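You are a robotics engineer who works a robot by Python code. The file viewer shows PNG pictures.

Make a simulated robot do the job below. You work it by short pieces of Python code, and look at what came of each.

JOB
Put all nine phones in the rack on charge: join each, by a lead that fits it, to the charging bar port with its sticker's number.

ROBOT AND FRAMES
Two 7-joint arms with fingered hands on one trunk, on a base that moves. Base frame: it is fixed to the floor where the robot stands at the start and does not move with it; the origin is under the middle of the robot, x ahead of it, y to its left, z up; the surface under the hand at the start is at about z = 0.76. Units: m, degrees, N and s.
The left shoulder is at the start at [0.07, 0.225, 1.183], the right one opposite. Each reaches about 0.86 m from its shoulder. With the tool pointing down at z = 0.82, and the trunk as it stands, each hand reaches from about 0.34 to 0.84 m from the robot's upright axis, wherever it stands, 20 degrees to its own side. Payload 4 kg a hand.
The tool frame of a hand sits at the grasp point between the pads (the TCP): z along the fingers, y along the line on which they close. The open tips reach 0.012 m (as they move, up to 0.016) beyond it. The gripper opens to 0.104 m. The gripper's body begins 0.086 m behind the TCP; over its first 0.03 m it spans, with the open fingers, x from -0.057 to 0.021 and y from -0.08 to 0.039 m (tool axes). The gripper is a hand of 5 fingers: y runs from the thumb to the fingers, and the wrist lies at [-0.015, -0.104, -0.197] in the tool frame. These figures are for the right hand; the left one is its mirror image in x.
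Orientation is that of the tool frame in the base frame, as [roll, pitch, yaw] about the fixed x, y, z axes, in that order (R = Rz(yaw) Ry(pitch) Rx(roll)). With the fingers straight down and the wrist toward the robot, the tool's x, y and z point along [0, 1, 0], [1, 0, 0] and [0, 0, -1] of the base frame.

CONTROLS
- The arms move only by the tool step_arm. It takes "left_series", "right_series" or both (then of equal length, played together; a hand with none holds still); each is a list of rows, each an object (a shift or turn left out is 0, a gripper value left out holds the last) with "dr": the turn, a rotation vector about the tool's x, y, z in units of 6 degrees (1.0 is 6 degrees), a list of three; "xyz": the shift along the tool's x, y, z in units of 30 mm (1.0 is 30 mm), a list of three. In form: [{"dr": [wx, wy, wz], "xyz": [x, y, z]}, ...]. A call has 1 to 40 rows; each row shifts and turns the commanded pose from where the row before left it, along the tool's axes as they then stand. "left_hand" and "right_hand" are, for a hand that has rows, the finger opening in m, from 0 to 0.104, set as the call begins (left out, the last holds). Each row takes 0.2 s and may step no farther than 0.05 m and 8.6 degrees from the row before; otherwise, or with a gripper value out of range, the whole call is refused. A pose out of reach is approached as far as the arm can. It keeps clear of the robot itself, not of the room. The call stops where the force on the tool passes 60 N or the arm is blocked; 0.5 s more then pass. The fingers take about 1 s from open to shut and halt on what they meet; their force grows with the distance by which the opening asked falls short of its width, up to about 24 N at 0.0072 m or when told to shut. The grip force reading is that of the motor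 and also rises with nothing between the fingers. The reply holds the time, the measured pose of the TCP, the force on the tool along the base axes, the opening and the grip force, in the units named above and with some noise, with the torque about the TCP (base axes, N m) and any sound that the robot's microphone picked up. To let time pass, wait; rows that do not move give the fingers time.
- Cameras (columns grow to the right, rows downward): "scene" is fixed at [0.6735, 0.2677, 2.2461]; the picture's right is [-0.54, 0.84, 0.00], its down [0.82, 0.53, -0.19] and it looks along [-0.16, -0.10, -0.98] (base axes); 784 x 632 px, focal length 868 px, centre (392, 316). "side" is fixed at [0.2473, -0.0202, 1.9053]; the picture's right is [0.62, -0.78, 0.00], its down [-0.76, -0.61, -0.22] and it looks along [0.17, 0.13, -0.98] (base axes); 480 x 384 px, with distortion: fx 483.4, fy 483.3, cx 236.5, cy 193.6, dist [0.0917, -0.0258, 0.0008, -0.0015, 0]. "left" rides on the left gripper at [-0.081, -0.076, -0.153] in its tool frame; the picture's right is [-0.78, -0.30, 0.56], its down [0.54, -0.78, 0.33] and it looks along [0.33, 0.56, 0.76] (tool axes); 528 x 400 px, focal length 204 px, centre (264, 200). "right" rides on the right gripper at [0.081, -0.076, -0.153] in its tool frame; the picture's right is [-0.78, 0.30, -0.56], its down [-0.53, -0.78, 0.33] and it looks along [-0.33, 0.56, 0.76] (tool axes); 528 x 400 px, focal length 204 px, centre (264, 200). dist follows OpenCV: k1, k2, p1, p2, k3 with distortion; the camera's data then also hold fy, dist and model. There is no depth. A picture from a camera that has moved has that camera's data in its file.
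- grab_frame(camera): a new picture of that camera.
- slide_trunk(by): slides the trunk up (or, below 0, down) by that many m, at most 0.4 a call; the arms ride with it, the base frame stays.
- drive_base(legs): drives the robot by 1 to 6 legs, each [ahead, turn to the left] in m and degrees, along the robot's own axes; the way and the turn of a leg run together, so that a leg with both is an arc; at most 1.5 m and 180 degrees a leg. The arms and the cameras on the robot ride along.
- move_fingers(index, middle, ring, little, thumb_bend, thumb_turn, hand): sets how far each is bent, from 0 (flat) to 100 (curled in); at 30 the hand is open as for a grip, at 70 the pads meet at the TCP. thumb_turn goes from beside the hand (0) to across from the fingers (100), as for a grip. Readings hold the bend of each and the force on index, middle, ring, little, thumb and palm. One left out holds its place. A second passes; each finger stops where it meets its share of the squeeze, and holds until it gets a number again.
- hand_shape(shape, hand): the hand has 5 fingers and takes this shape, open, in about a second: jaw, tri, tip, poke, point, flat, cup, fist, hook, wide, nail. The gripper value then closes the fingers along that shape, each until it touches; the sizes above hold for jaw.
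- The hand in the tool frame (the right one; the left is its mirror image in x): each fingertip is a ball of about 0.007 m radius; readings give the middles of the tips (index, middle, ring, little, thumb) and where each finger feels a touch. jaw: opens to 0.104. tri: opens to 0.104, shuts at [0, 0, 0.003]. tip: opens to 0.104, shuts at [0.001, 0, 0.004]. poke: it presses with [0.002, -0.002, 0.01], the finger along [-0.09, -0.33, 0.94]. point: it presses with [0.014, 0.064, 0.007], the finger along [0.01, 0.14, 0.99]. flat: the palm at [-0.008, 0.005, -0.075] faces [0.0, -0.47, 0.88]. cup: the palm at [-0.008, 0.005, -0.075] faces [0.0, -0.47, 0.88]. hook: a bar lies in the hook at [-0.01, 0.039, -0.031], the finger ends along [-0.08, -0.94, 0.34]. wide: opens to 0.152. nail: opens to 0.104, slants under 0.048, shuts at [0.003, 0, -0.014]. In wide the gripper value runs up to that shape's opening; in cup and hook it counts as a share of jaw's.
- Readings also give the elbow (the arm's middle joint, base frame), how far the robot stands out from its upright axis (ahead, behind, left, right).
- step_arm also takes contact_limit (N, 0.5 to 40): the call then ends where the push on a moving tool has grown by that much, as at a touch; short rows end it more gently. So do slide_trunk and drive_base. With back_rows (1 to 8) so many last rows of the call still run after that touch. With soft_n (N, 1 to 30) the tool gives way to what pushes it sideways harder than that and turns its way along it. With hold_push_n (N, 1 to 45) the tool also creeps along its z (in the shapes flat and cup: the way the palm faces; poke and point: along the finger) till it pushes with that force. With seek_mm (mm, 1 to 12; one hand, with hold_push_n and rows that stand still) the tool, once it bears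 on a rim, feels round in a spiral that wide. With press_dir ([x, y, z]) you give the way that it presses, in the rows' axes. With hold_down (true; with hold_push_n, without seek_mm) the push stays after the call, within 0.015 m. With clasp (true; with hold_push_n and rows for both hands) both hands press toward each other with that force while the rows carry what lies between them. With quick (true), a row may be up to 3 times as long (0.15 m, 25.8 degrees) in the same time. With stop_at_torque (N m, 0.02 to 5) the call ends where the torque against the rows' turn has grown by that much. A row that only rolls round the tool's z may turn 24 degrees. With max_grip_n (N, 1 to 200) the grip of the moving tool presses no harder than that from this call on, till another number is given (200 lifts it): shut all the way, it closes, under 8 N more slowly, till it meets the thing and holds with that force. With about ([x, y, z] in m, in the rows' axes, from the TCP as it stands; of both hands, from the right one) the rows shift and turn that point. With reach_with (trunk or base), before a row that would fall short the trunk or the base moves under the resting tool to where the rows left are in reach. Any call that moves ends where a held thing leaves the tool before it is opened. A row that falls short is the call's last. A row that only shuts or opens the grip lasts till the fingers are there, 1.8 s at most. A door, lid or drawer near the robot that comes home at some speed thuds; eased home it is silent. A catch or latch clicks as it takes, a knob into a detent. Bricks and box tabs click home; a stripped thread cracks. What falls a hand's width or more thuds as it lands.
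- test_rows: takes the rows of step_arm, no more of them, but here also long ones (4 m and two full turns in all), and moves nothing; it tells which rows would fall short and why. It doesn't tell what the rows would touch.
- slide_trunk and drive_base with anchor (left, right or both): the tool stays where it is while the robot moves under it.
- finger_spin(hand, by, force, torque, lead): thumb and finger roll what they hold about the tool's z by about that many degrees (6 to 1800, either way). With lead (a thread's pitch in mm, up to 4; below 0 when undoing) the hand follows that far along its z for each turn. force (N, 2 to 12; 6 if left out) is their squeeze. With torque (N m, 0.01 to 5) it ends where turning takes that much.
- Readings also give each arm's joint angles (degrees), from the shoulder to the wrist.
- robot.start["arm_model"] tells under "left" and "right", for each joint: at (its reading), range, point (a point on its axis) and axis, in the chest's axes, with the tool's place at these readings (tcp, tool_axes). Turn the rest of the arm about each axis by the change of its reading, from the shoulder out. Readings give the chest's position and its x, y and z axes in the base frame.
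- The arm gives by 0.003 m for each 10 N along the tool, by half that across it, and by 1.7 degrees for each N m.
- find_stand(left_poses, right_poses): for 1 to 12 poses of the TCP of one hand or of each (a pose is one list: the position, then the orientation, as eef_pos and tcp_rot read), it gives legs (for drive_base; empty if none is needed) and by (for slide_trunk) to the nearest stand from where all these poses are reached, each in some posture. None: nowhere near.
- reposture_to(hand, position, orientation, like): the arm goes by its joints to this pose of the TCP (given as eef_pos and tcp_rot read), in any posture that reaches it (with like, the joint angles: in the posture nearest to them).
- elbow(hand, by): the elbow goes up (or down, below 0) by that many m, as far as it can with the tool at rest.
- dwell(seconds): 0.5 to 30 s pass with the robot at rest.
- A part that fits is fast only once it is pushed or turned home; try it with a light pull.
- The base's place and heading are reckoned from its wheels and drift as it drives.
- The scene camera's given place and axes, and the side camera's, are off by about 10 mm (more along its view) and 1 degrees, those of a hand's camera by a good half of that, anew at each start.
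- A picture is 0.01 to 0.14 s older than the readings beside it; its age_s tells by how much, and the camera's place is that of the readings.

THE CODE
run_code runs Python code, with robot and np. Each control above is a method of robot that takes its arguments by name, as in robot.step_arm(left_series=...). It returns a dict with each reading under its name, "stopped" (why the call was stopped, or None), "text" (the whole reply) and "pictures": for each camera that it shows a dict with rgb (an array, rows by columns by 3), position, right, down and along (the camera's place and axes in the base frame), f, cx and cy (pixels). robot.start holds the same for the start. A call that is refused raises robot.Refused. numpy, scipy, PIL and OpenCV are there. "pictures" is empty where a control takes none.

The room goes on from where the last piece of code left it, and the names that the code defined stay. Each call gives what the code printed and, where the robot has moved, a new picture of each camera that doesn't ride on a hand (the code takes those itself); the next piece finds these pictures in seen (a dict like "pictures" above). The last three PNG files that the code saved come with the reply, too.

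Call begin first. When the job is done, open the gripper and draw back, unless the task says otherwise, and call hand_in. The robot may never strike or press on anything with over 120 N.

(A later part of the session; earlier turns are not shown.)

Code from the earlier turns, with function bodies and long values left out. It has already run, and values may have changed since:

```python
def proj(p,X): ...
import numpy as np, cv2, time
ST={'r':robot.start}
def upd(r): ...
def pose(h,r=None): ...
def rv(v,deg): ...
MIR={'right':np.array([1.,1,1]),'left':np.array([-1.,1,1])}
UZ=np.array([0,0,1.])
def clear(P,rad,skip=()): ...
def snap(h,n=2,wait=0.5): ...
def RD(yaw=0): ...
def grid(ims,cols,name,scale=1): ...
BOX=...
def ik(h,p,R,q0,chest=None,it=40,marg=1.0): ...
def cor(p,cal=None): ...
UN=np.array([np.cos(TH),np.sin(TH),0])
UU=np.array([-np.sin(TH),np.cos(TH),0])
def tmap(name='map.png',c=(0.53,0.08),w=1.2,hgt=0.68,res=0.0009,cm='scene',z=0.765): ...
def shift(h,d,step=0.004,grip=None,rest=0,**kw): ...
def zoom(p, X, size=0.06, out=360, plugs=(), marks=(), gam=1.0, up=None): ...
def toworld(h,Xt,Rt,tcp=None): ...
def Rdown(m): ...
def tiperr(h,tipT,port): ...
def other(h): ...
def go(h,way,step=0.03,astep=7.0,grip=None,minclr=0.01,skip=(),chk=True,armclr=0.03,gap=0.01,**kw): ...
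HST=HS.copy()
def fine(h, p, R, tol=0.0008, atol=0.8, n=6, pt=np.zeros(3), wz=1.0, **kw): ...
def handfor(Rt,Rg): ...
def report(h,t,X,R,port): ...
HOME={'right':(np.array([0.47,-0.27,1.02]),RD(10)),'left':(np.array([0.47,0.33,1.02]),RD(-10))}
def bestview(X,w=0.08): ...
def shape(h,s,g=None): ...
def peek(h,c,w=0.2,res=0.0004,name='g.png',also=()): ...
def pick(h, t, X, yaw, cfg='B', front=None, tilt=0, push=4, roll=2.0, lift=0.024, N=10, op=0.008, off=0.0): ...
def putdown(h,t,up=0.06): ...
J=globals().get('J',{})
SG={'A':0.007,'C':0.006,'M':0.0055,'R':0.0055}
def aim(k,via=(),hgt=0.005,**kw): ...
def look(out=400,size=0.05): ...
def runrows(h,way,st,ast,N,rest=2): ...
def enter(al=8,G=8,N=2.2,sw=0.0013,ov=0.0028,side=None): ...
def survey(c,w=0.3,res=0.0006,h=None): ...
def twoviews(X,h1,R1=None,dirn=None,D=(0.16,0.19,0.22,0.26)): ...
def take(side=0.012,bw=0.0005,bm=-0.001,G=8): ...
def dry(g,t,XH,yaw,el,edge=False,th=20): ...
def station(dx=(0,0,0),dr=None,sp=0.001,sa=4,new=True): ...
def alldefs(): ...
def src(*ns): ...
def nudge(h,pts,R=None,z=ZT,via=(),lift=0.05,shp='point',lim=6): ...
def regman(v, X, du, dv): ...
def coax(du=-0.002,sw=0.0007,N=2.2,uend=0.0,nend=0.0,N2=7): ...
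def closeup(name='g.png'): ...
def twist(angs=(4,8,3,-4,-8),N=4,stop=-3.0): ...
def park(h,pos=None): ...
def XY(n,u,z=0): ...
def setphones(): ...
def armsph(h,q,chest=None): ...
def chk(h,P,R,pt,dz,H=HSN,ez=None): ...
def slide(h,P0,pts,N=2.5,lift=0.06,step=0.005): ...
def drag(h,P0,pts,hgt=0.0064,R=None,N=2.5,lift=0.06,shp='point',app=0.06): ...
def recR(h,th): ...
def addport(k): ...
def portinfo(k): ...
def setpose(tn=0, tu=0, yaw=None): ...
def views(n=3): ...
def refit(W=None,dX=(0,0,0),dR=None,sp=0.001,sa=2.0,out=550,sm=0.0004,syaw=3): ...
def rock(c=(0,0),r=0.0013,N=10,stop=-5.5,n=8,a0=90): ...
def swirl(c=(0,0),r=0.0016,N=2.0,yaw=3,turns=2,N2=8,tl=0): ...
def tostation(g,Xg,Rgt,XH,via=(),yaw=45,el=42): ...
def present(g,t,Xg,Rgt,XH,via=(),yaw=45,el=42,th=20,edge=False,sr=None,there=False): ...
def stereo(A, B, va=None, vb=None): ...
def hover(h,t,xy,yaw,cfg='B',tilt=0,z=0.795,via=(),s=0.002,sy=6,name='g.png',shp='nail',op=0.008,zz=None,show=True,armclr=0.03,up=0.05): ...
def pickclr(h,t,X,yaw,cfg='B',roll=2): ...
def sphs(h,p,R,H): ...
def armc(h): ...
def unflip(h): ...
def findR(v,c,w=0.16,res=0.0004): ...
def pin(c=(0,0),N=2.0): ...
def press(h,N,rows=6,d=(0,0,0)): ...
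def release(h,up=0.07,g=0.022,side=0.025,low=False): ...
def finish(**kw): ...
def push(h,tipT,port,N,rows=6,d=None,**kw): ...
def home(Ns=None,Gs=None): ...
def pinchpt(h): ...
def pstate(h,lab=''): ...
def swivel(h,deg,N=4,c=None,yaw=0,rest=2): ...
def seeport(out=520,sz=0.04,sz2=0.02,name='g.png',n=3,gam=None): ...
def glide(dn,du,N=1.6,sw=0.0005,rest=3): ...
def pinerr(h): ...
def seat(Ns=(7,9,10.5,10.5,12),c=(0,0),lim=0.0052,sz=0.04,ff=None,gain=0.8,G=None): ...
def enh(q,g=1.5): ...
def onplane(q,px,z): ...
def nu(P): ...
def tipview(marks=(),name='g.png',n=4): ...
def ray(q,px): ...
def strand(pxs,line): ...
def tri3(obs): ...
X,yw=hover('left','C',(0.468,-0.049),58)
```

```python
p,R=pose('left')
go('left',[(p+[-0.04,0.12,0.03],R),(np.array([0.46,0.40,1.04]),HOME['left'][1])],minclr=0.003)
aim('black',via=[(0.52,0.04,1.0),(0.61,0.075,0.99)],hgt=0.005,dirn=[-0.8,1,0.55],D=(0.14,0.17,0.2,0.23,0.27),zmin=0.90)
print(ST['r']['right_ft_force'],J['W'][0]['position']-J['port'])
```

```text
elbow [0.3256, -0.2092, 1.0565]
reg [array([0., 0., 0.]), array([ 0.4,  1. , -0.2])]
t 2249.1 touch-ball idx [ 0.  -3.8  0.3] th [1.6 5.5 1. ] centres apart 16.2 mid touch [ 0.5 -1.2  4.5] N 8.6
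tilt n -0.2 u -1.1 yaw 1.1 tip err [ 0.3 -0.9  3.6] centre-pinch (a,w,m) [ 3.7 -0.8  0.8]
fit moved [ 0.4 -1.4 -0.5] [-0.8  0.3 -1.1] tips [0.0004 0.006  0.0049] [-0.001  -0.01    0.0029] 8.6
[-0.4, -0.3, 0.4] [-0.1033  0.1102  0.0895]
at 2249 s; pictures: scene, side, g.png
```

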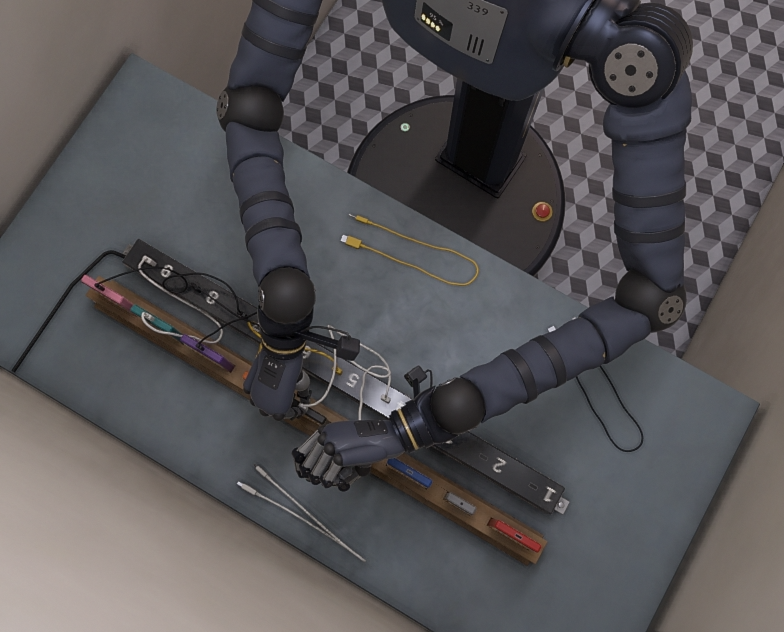

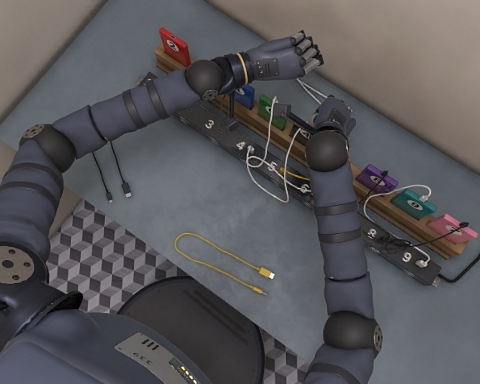

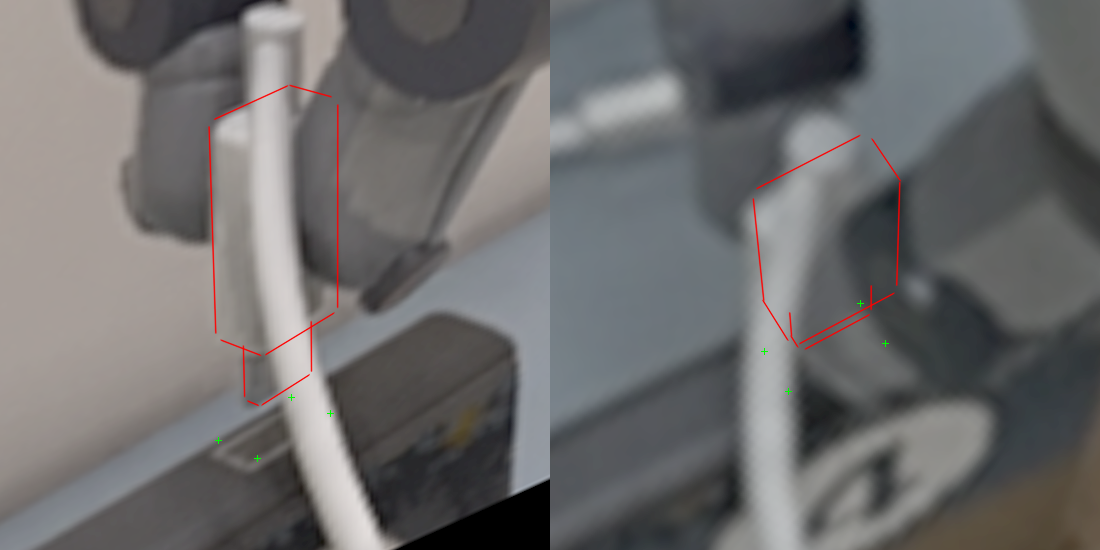

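```python
h='right'
q=zoom(J['W'][0],J['port']+UZ*0.016,0.05,550)
print([nu(onplane(q,px,J['port'][2])) for px in ((215,452),(243,470),(285,440))])
X,R=toworld(h,J['Xt'],J['Rt'])
J['Xt'],J['Rt'],J['tipT']=report(h,'C',X-UU*0.0012+UZ*0.001,R,J['port'])
R0=handfor(J['Rt'],Rdown(UN*np.sign(J['Rt'][1,2])))
fine(h,J['port']+UZ*0.003,R0,0.0005,0.8,pt=J['tipT'],wz=0.25,n=6); print(tiperr(h,J['tipT'],J['port']))
fine(h,J['port']+UZ*0.001,R0,0.0005,0.8,pt=J['tipT'],wz=0.5,n=3); print(tiperr(h,J['tipT'],J['port']))
for i in range(3):
    r,Fm=runrows(h,[pose(h)],1,1,1.6,4)
    if Fm[2]>0.9: break
print(tiperr(h,J['tipT'],J['port'])); pstate(h)
q=tipview()
```

```text
[array([1.2, 7.1, 0. ]), array([-2.8,  7.8,  0. ]), array([-2.3,  1.3,  0. ])]
tilt n -0.2 u -1.1 yaw 1.1 tip err [ 0.3 -2.1  4.6] centre-pinch (a,w,m) [ 2.8 -2.   0.8]
[0.3 1.4 1.5]
[-0.1  0.1  1.2]
[ 0.5  0.6 -0.5]
 pinch [-0.3  2.5 19.7] lineyaw 5.4 lean 16.0 F [0.1 0.1 1.3] ff 8.8 8.7 dx 1.4 dy 16.0
at 2257 s; pictures: scene, side, g.png
```

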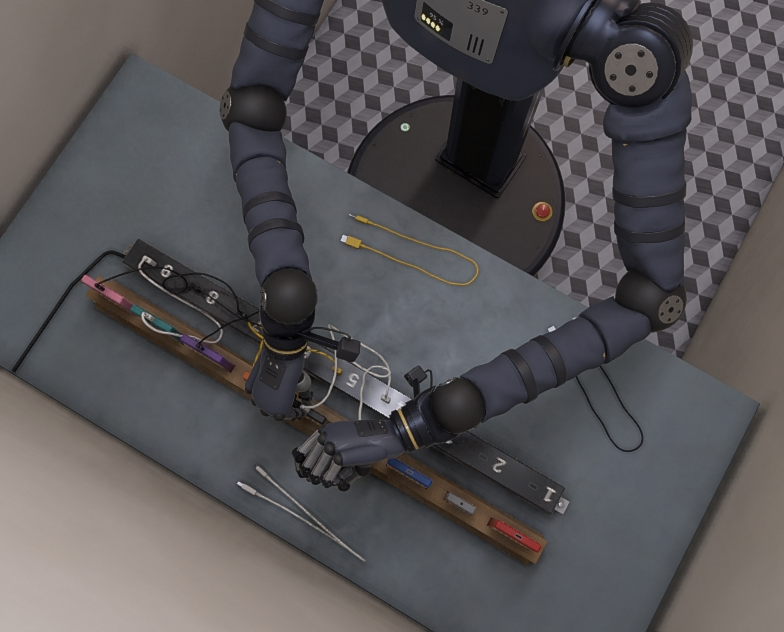

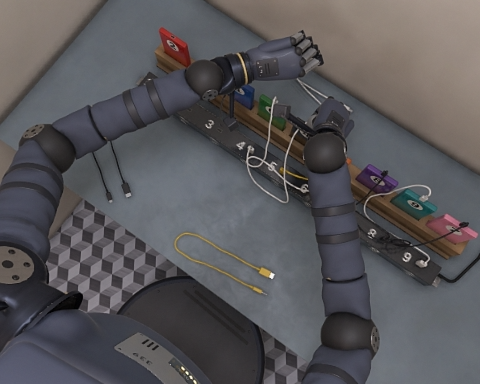

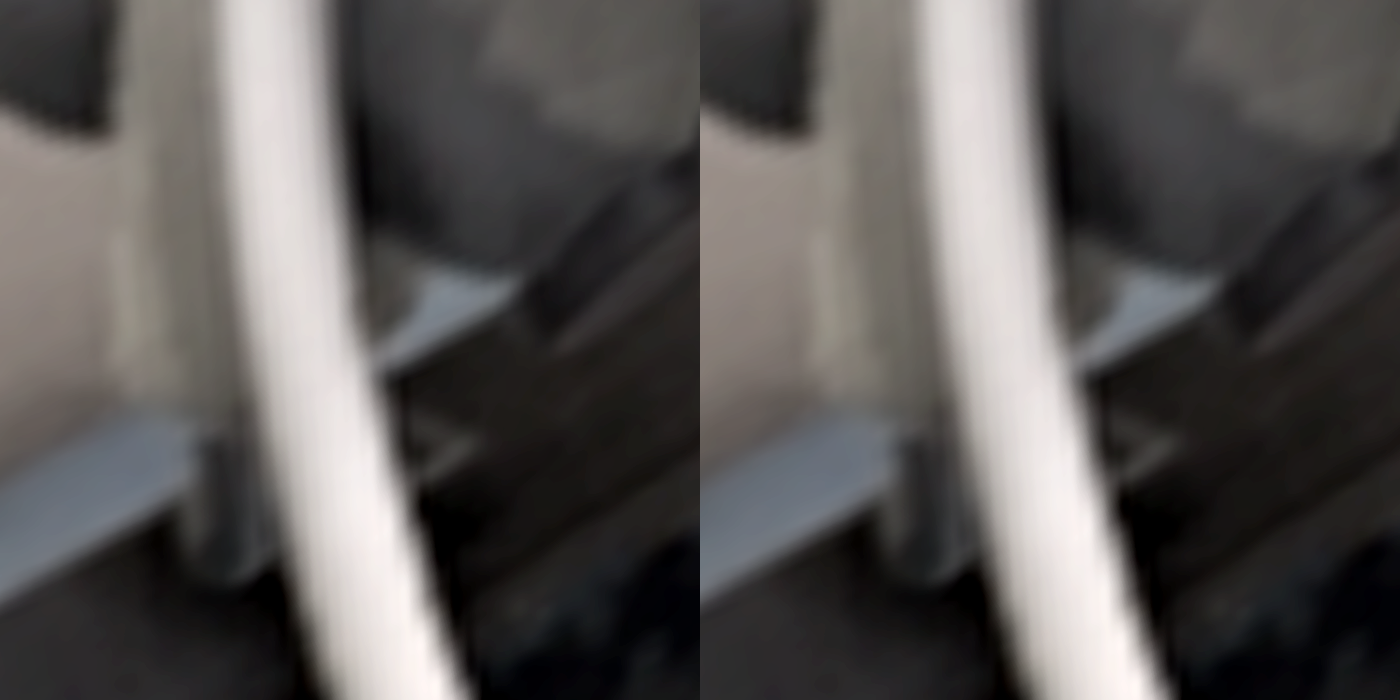

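```python
code='''
def setdown(off,N=1.6,c=(0,0),yaw=0):
    # off: where the tip really stands from the slot's middle (n,u,z mm); lift, centre, lower
    h,t=J['rec'],J['t']
    if off is not None:
        e=(np.array(off)-tiperr(h,J['tipT'],J['port']))/1000; X,R=toworld(h,J['Xt'],J['Rt']); J['Xt'],J['Rt'],J['tipT']=report(h,t,X+UN*e[0]+UU*e[1]+UZ*e[2],R,J['port'])
    if yaw:
        X,R=toworld(h,J['Xt'],J['Rt']); J['Xt'],J['Rt'],J['tipT']=report(h,t,X,rv(UZ,yaw)@R,J['port'])
    if tiperr(h,J['tipT'],J['port'])[2]<1.5: shift(h,UZ*0.003,0.002)
    R0=handfor(J['Rt'],Rdown(UN*np.sign(J['Rt'][1,2]))); P=J['port']+(UN*c[0]+UU*c[1])/1000
    fine(h,P+UZ*0.0025,R0,0.0005,0.8,pt=J['tipT'],wz=0.25,n=5)
    fine(h,P+UZ*0.001,R0,0.0005,0.8,pt=J['tipT'],wz=0.5,n=3); print('over',tiperr(h,J['tipT'],J['port']))
    for i in range(4):
        r,Fm=runrows(h,[pose(h)],1,1,N,4)
        if Fm[2]>0.55*N: break
    print('touch',tiperr(h,J['tipT'],J['port'])); pstate(h)
def tipview(marks=(),name='g.png',n=4,gam=0.7):
    v=cor(snap(other(J['rec']),n,0)); J['v']=v; q=enh(zoom(v,J['port']+UZ*0.004,0.024,700,gam=gam),1.2); q2=zoom(v,J['port']+UZ*0.014,0.05,700,gam=gam)
    if len(marks):
        for M in marks: cv2.drawMarker(q['rgb'],tuple(np.round(proj(q,M)).astype(int)),(0,255,0),0,7)
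    grid([q,q2],2,name); J['q']=q; return q
'''
open('lib64.py','a').write(code); exec(code)
SL=[onplane(q,(475,440),J['port'][2]),J['port']+UN*0.0012+UU*0.0071,J['port']-UN*0.0028+UU*0.0078]; print(nu(SL[0]))
setdown((-1.3,2.9,0)); q=tipview(SL,gam=0.6)
```

```text
[-2.9 -3.3  0. ]
tilt n 0.1 u 0.0 yaw -0.2 tip err [-1.3  2.9 -0. ] centre-pinch (a,w,m) [ 2.3  0.3 -1. ]
over [-0.  -0.2  0.4]
touch [ 0.2 -0.3 -1.1]
 pinch [ 1.2 -0.6 18.6] lineyaw 5.4 lean 16.0 F [-0.1  0.   0.9] ff 8.8 8.8 dx 1.4 dy 16.0
at 2263 s; pictures: scene, side, g.png
```

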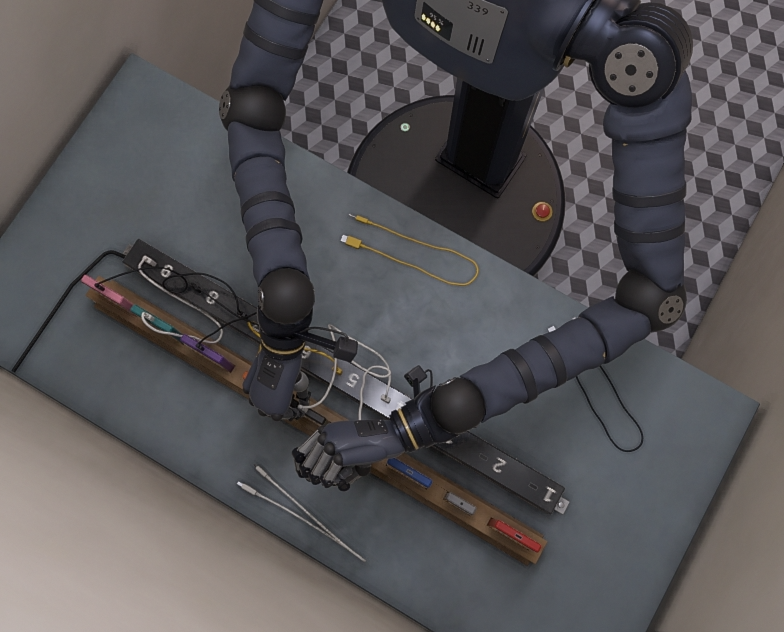

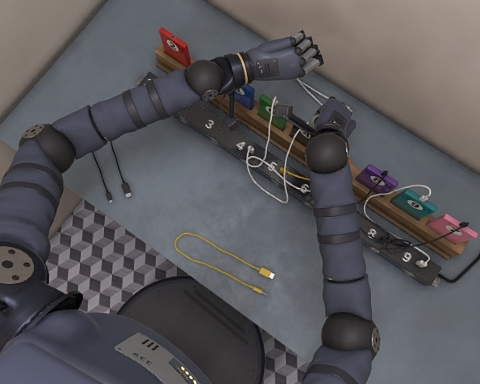

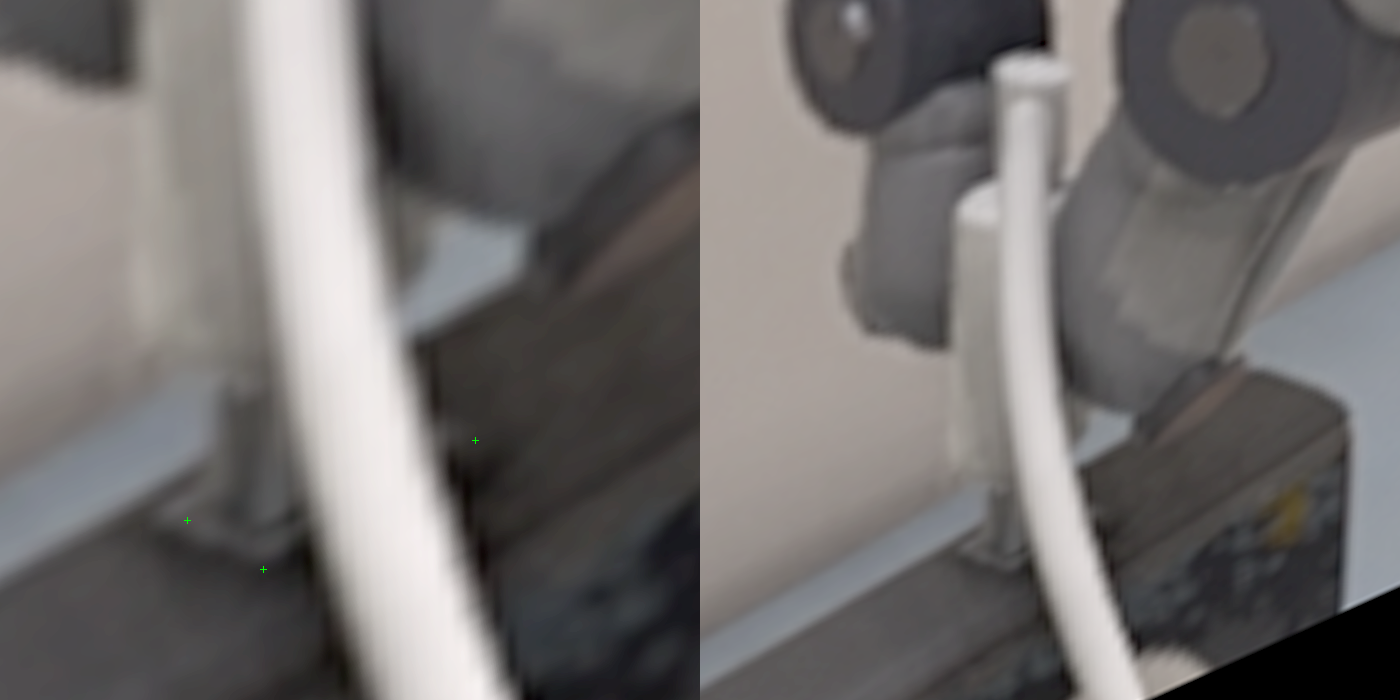

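```python
r=glide(-0.0002,0.0007,N=2.2,sw=0.0005)
r=push('right',J['tipT'],J['port'],5,5,d=UU*0.0006); pstate('right'); q=tipview(SL,gam=0.6)
```

```text
glide tip [-0.9  0.6 -2.3]
 pinch [ 0.1  0.2 17.4] lineyaw 5.5 lean 16.0 F [-0.3  0.2  2. ] ff 8.8 9.0 dx 1.4 dy 16.0  
push 5 err [-0.4 -0.1 -1.8] F(n,u,z) [-0.2 -0.4  4.4] ff 9.1 9.4 dx 1.4 heard None 
 pinch [ 0.5 -0.5 17.9] lineyaw 5.3 lean 16.1 F [-0.2 -0.4  4.4] ff 9.1 9.4 dx 1.4 dy 16.0
at 2267 s; pictures: scene, side, g.png
```

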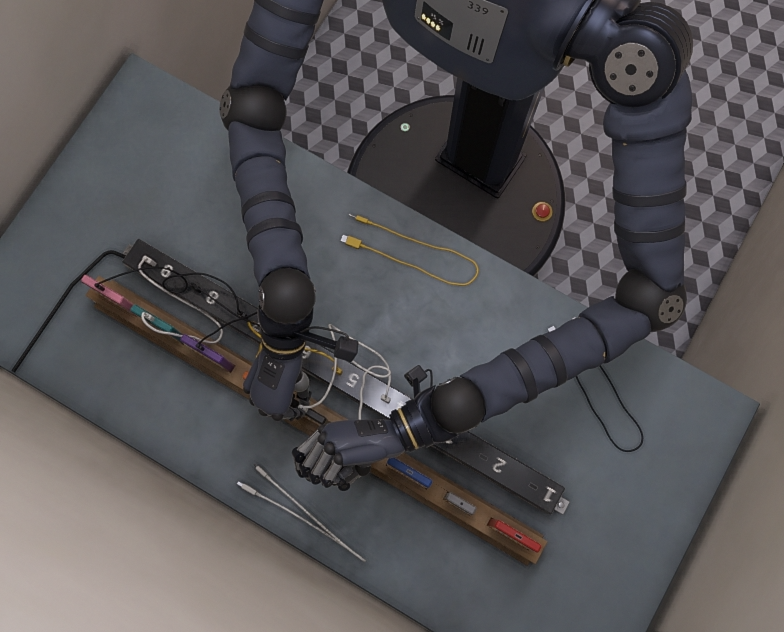

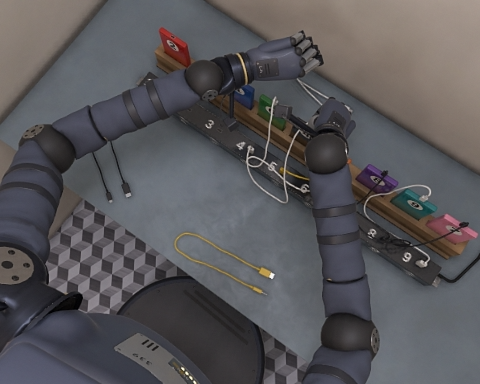

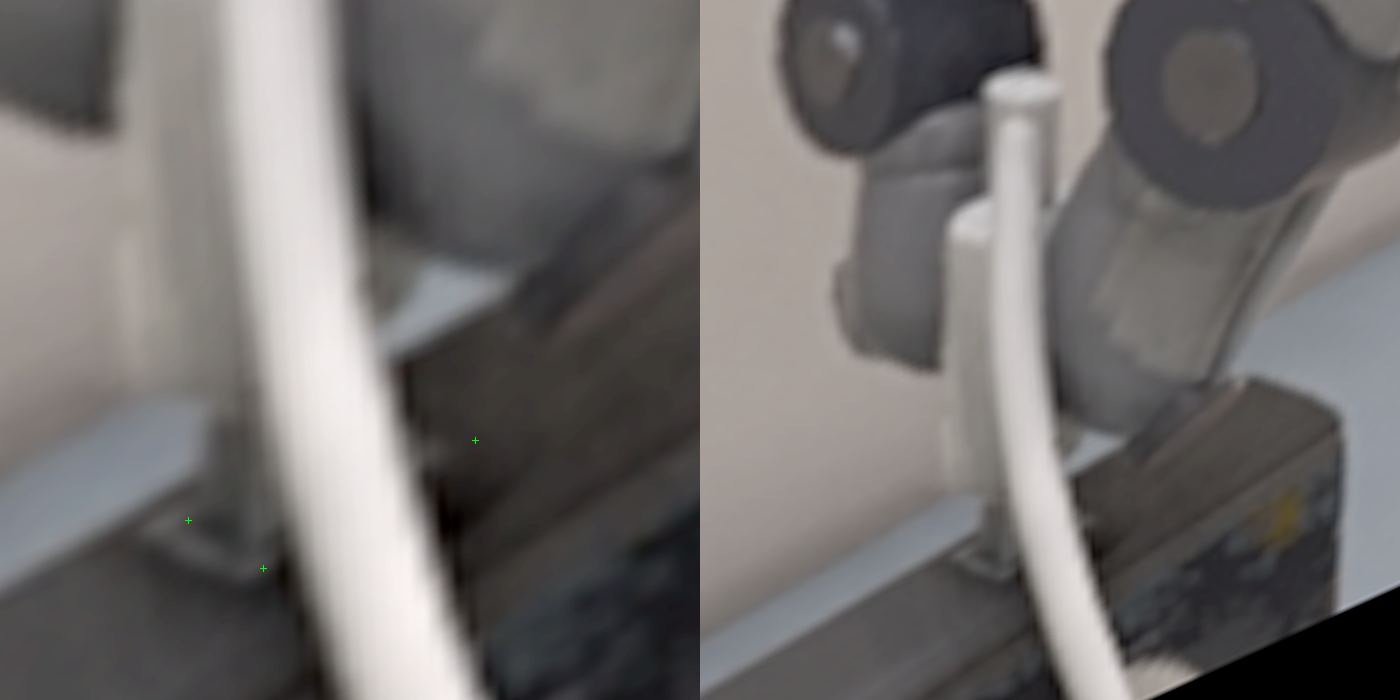

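```python
ok=seat((7,9,11,12.5),c=(0.0,0.0),ff=(0,0.00025),G=(0,9,0,0))
```

```text
push 7 err [-0.1  1.5 -2.1] F(n,u,z) [-0.4 -1.3  6.6] ff 9.3 9.7 dx 1.4 heard None 
7 pinch [ 0.8  1.1 17.6] lineyaw 5.3 lean 16.1 F [-0.4 -1.3  6.6] ff 9.3 9.7 dx 1.4 dy 16.0  
push 9 err [-0.3  1.8 -2.4] F(n,u,z) [ 0.2 -1.6  8.3] ff 11.0 11.3 dx 3.3 heard None 
9 pinch [ 0.5  2.3 17.7] lineyaw 12.1 lean 16.2 F [ 0.2 -1.6  8.3] ff 11.0 11.3 dx 3.3 dy 15.5  
push 11 err [-0.4 -1.3 -2.9] F(n,u,z) [ 0.1 -1.4 10.8] ff 11.7 11.5 dx 3.3 heard None 
11 pinch [ 0.4 -0.8 17.2] lineyaw 12.0 lean 16.2 F [ 0.1 -1.4 10.8] ff 11.7 11.5 dx 3.3 dy 15.5  
push 12.5 err [-0.2 -0.1 -2.6] F(n,u,z) [ 0.  -1.9 11.9] ff 11.8 11.9 dx 3.3 heard None 
12.5 pinch [ 0.6  0.4 17.5] lineyaw 12.1 lean 16.2 F [ 0.  -1.9 11.9] ff 11.8 11.9 dx 3.3 dy 15.5  
push 2 err [-2.2  0.3 -1.7] F(n,u,z) [0.1 0.2 2.6] ff 10.8 10.4 dx 3.5 heard None 
 pinch [-1.3  0.8 18.1] lineyaw 11.9 lean 16.1 F [0.1 0.2 2.6] ff 10.8 10.4 dx 3.5 dy 15.7  
no snap
at 2277 s; pictures: scene, side, g.png
```

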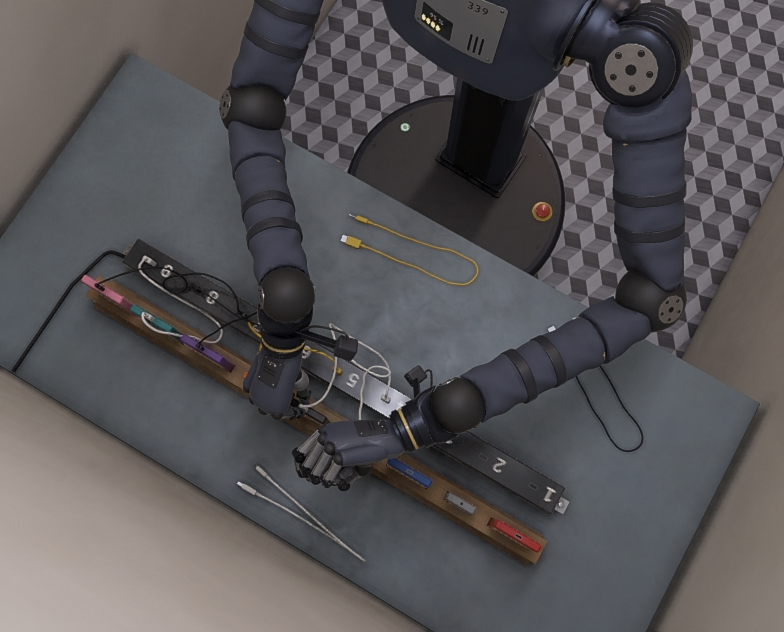

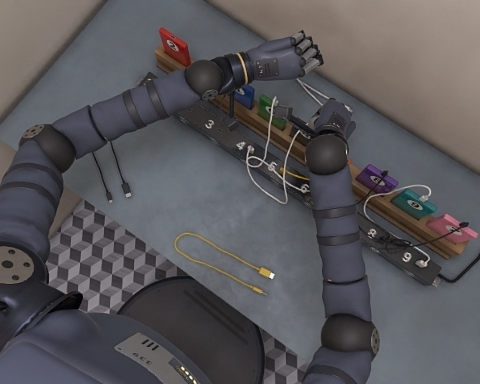

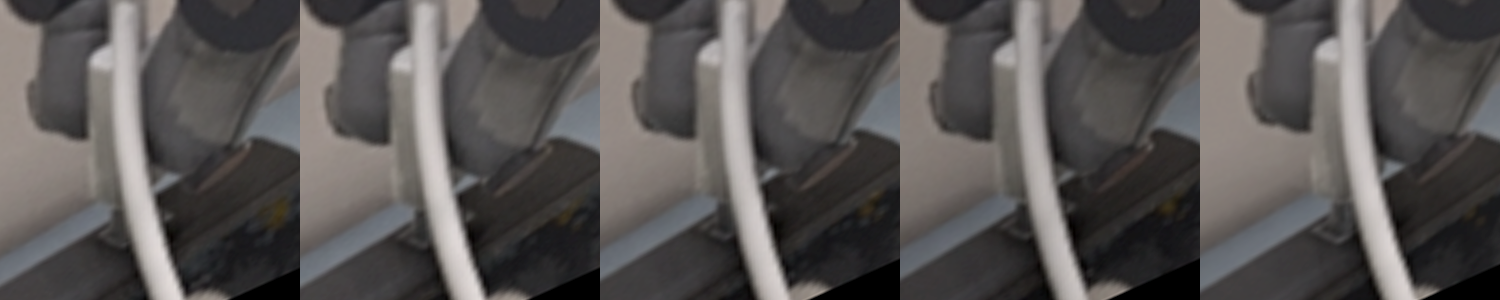

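```python
ims=[]
for k in range(4):
    r=swivel('right',0,7,c=(0.0002,0.0006),yaw=-2.5,rest=3); e=tiperr('right',J['tipT'],J['port']); print(e)
    ims.append(zoom(cor(snap('left',2,0)),J['port']+UZ*0.006,0.03,380,gam=0.6))
    if e[2]<-3.6 or r.get('heard'): break
grid(ims,len(ims),'g.png')
```

```text
swivel pinch [ 1.1 -0.7 17.2] lineyaw 9.7 lean 15.8 F [-0.2  0.2  5.7] ff 11.1 11.1 dx 3.5 dy 15.7  
[ 0.2 -1.2 -2.6]
swivel pinch [-0.6 -0.7 16.8] lineyaw 9.8 lean 15.9 F [ 0.2 -0.8  7.1] ff 11.1 11.0 dx 4.0 dy 15.1  
[-1.7 -0.8 -3.2]
swivel pinch [ 0.1  0.6 16.7] lineyaw 7.4 lean 15.8 F [-0.2 -1.2  6.8] ff 11.0 11.2 dx 4.0 dy 15.1  
[-1.   0.6 -3.3]
swivel pinch [ 0.9  3.3 16.1] lineyaw 4.8 lean 15.7 F [-0.1 -0.8  6.6] ff 10.8 11.1 dx 4.0 dy 15.1  
[-0.2  3.3 -3.9]
at 2282 s; pictures: scene, side, g.png
```

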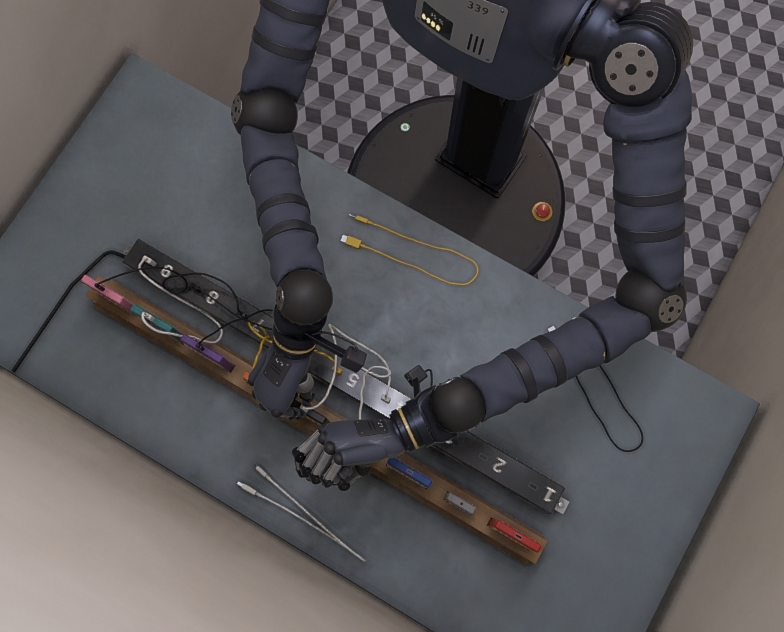

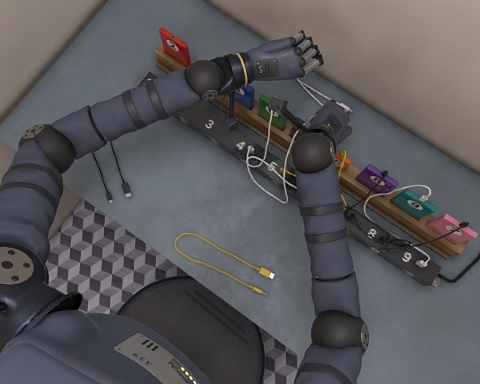

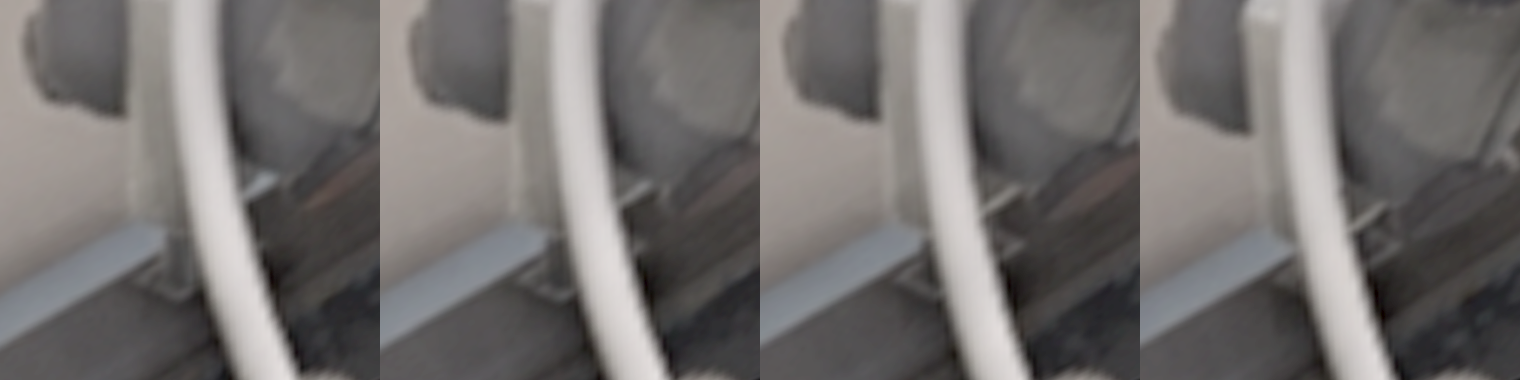

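```python
ok=seat((7,8.5,10,11.5),c=(0.0,0.0),ff=(0,0.0001),sz=0.03)
```

```text
push 7 err [-1.2 -0.  -3.5] F(n,u,z) [ 0.4 -0.1  6.5] ff 11.2 10.9 dx 4.0 heard None 
7 pinch [-0.1 -0.1 16.5] lineyaw 4.8 lean 15.8 F [ 0.4 -0.1  6.5] ff 11.2 10.9 dx 4.0 dy 15.1  
push 8.5 err [-0.6 -0.5 -4.7] F(n,u,z) [ 0.2 -0.4  7.9] ff 11.5 10.9 dx 4.0 heard None 
8.5 pinch [ 0.5 -0.6 15.3] lineyaw 4.8 lean 15.9 F [ 0.2 -0.4  7.9] ff 11.5 10.9 dx 4.0 dy 15.1  
push 10 err [-1.6  0.  -5.2] F(n,u,z) [ 0.5 -0.5  9.2] ff 11.7 11.0 dx 4.0 heard None 
10 pinch [-0.6 -0.1 14.8] lineyaw 4.8 lean 15.9 F [ 0.5 -0.5  9.2] ff 11.7 11.0 dx 4.0 dy 15.1  
push 11.5 err [-1.6  0.4 -9.7] F(n,u,z) [ 0.2 -0.9  9.7] ff 11.8 11.8 dx 4.0 heard snap 
11.5 pinch [-0.6  0.3 10.3] lineyaw 4.8 lean 15.9 F [ 0.2 -0.9  9.7] ff 11.8 11.8 dx 4.0 dy 15.1 snap 
push 2 err [-0.1  0.3 -7.3] F(n,u,z) [0.  0.6 2.5] ff 10.7 10.4 dx 3.7 heard None 
 pinch [ 1.   0.5 12.8] lineyaw 4.1 lean 15.7 F [0.  0.6 2.5] ff 10.7 10.4 dx 3.7 dy 15.2  
SNAPPED
at 2291 s; pictures: scene, side, g.png
```

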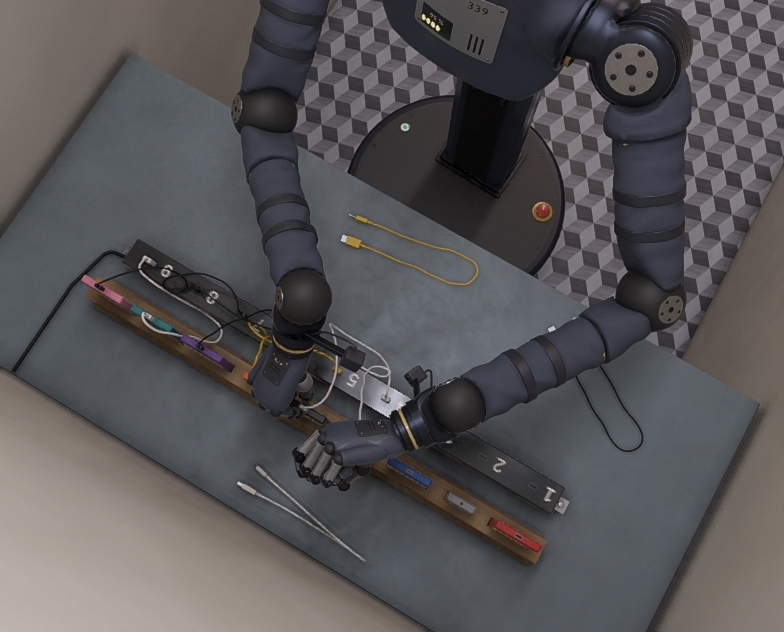

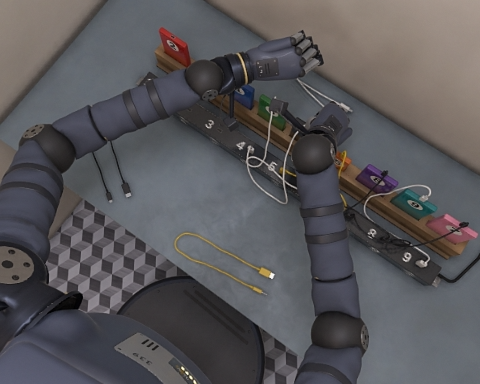

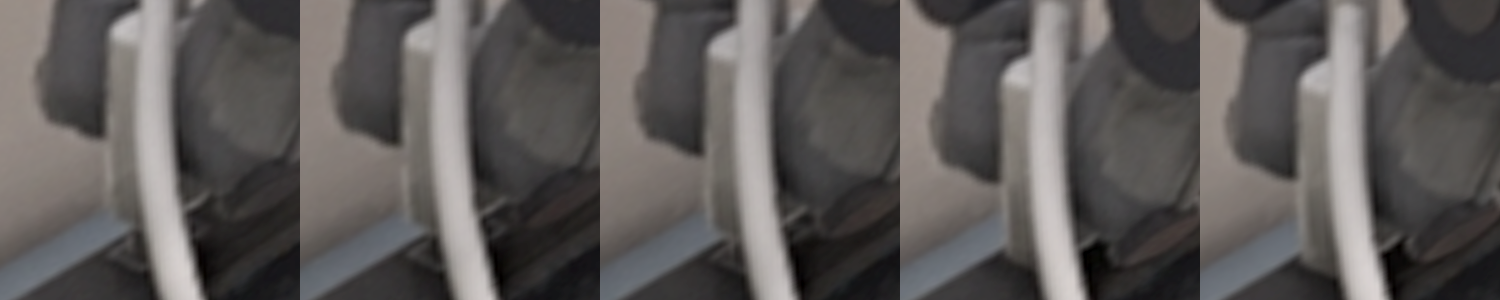

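```python
finish(low=True)
grid([J.pop('last')],1,'g1.png'); p=tmap(); print(armc('left'),armc('right'))
```

```text
released None [0.6, 0.2, -0.1] [0.0, 0.0, 0.0, 0.0, 0.1, 0.1] None
((0.1873, 'table', 2), (0.1564, 'blue', 2)) ((0.1429, 'wallR', 2), (0.1526, 'plugteal', 2))
at 2309 s; pictures: scene, side, g1.png, map.png
```

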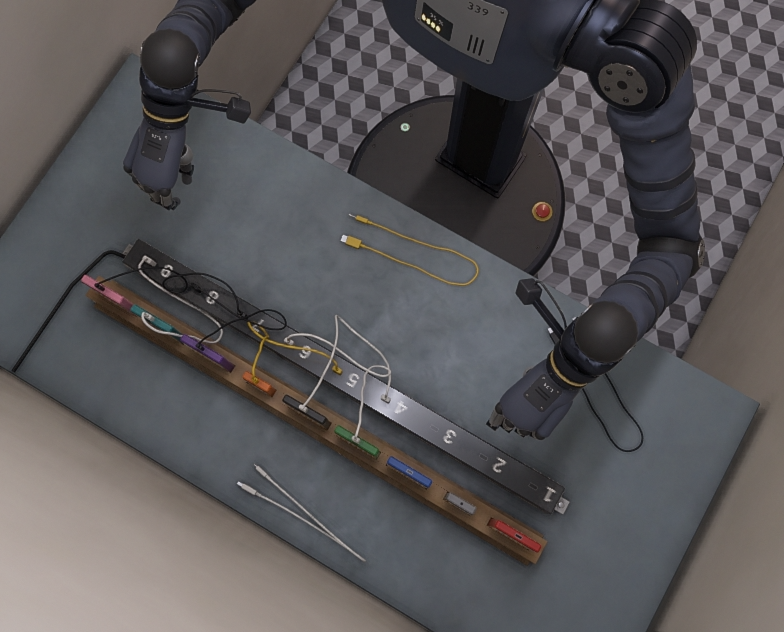

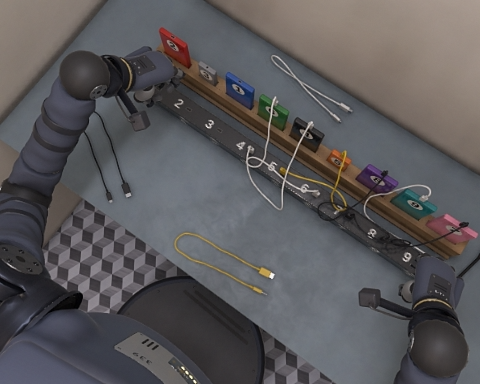

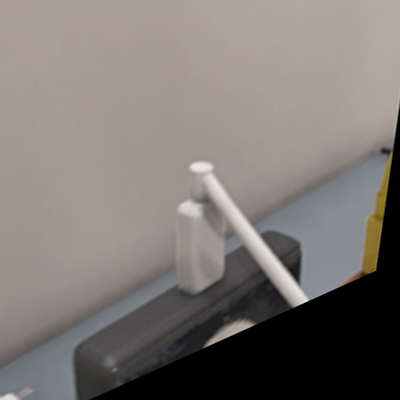

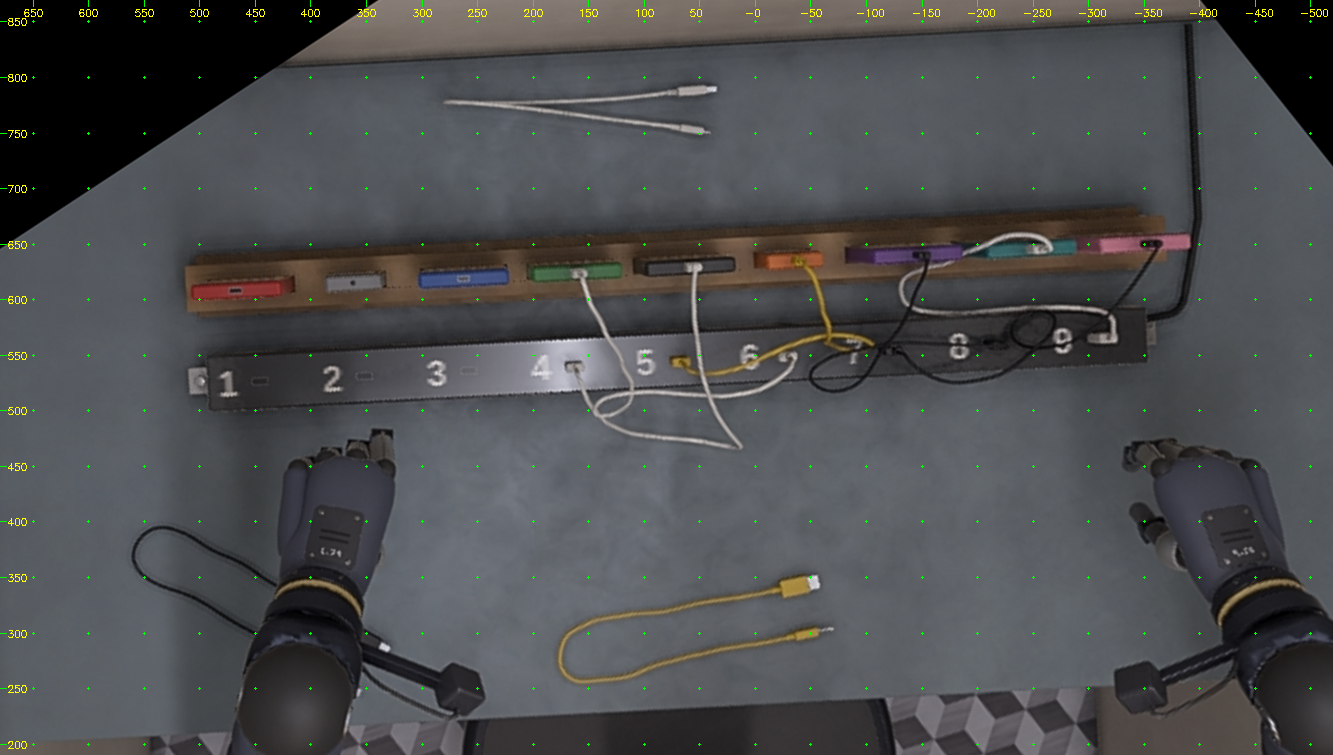

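```python
def Hgap(g):
    H=HST.copy(); d=(g-0.024)/2; H[0,1]+=d; H[1,1]-=d; H[2,1]+=d*0.4; H[3,1]-=d*0.6; H[4,1]+=d*0.1; return H
h='left'; res=[]
for dz in (-0.06,-0.12):
 for g in (0.04,0.055):
  H=Hgap(g); B=H[0,:3]*MIR[h]
  for y in (0.252,):
    for yaw in (20,10,0,-10,-20):
      for pitch in (-6,-3,0,3,6):
       for roll in (-8,0,8):
        R=rv([1,0,0],-roll)@rv([0,1,0],-pitch)@rv(UZ,yaw)@RD(0); P=np.array([0.782,y,0.797]); p=P-R@B
        c1=clear(*sphs(h,p,R,H))
        if c1[0]<0.008: continue
        q,e=ik(h,p-[0,0,dz],R,np.array([55,12,-28,45,20,-52,10.]),it=60); A,ra=armsph(h,q); c2=clear(A+[0,0,dz],ra)
        if e<1e-3 and q[3]>20: res.append((min(c1[0]+0.012,c2[0]),dz,g,y,yaw,pitch,roll,q.round(),c1,c2))
res.sort(key=lambda x:-x[0])
for r_ in res[:14]: print(r_)
print(BOX['wall'],XY(0.28,0.18,0.8), ST['r']['chest position'])
```

```text
(0.0275, -0.06, 0.055, 0.252, -20, 3, 8, array([ 55.,  16., -21.,  30.,  55., -48., -34.]), (0.0155, 'blue', 15), (0.0309, 'blue', 10))
(0.0275, -0.12, 0.055, 0.252, -20, 3, 8, array([ 55.,  20., -22.,  43.,  51., -56., -24.]), (0.0155, 'blue', 15), (0.0282, 'blue', 10))
(0.027200000000000002, -0.06, 0.055, 0.252, 20, 3, 8, array([ 49.,  11., -23.,  46.,  12., -55.,  35.]), (0.0152, 'blue', 13), (0.0319, 'blue', 11))
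(0.027200000000000002, -0.12, 0.055, 0.252, 20, 3, 8, array([ 51.,  13., -22.,  55.,  13., -65.,  35.]), (0.0152, 'blue', 13), (0.0293, 'blue', 10))
(0.0266, -0.06, 0.055, 0.252, -20, 0, 8, array([ 60.,  14., -21.,  21.,  55., -49., -37.]), (0.0146, 'wall', 2), (0.0386, 'blue', 10))
(0.0266, -0.12, 0.055, 0.252, -20, 0, 8, array([ 58.,  18., -22.,  38.,  51., -59., -25.]), (0.0146, 'wall', 2), (0.0345, 'blue', 9))
(0.0257, -0.06, 0.055, 0.252, -10, 0, 8, array([ 54.,  15., -22.,  34.,  44., -50., -15.]), (0.0137, 'wall', 2), (0.0327, 'blue', 10))
(0.0257, -0.12, 0.055, 0.252, -10, 0, 8, array([ 54.,  18., -22.,  46.,  41., -59.,  -8.]), (0.0137, 'wall', 2), (0.0289, 'blue', 9))
(0.0254, -0.06, 0.055, 0.252, 20, 0, 8, array([ 52.,  11., -23.,  42.,  13., -57.,  33.]), (0.0134, 'wall', 2), (0.0399, 'blue', 10))
(0.0254, -0.06, 0.055, 0.252, 10, 0, 0, array([ 51.,  12., -27.,  44.,  14., -56.,  23.]), (0.0134, 'wall', 2), (0.0361, 'pluggreen', 11))
(0.0254, -0.12, 0.055, 0.252, 20, 0, 8, array([ 53.,  12., -23.,  51.,  14., -67.,  33.]), (0.0134, 'wall', 2), (0.035, 'blue', 9))
(0.0254, -0.12, 0.055, 0.252, 10, 0, 0, array([ 53.,  14., -26.,  53.,  15., -65.,  23.]), (0.0134, 'wall', 2), (0.0334, 'blue', 9))
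(0.0251, -0.06, 0.055, 0.252, 10, 0, 8, array([ 51.,  13., -23.,  43.,  22., -54.,  19.]), (0.0131, 'wall', 2), (0.0367, 'blue', 10))
(0.0251, -0.12, 0.055, 0.252, 10, 0, 8, array([ 52.,  15., -22.,  52.,  22., -64.,  21.]), (0.0131, 'wall', 2), (0.0324, 'blue', 9))
([0.28, -2, 0], [1, 2, 3]) [0.8193 0.2688 0.8   ] [0.0009, 0.0005, 1.2638]
at 2309 s; pictures: none, as the robot has not moved
```

```python
h='left'; shape(h,'tip',0.055); upd(robot.dwell(seconds=0.5)); T=np.array(ST['r'][h+'_fingertips']); print(T[[0,4]])
Bi=T[0]; RF=rv([1,0,0],-5)@rv([0,1,0],-1)@rv(UZ,10)@RD(0); PF=np.array([0.782,0.252,0.797]); pF=PF-RF@Bi; print(pF)
Rp=rv([0,1,0],-20)@RF
way=[(np.array([0.58,0.28,1.05]),Rp),(pF+[-0.02,0,0.22],rv([0,1,0],-12)@RF),(pF+[-0.01,0,0.15],rv([0,1,0],-3)@RF)]
r=go(h,way,minclr=0.008,step=0.02,armclr=0.03); print(r[h+'_joint angles'],r[h+'_elbow'],armc(h))
v=cor(snap(h,3)); q=zoom(v,np.array([0.772,0.2,0.79]),0.25,700); grid([q,v],2,'g.png'); print(v['position'])
```

```text
[[ 0.0001  0.0341  0.0046]
 [-0.0011 -0.0355  0.0025]]
[0.7484 0.2464 0.8015]
[47.3, 11.4, -12.4, 63.6, 11.2, -68.7, 18.5] [0.3223, 0.2893, 1.0597] ((0.1541, 'pluggreen', 9), (0.0319, 'wall', 2))
[0.6695 0.1688 1.1118]
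at 2317 s; pictures: scene, side, g.png
```

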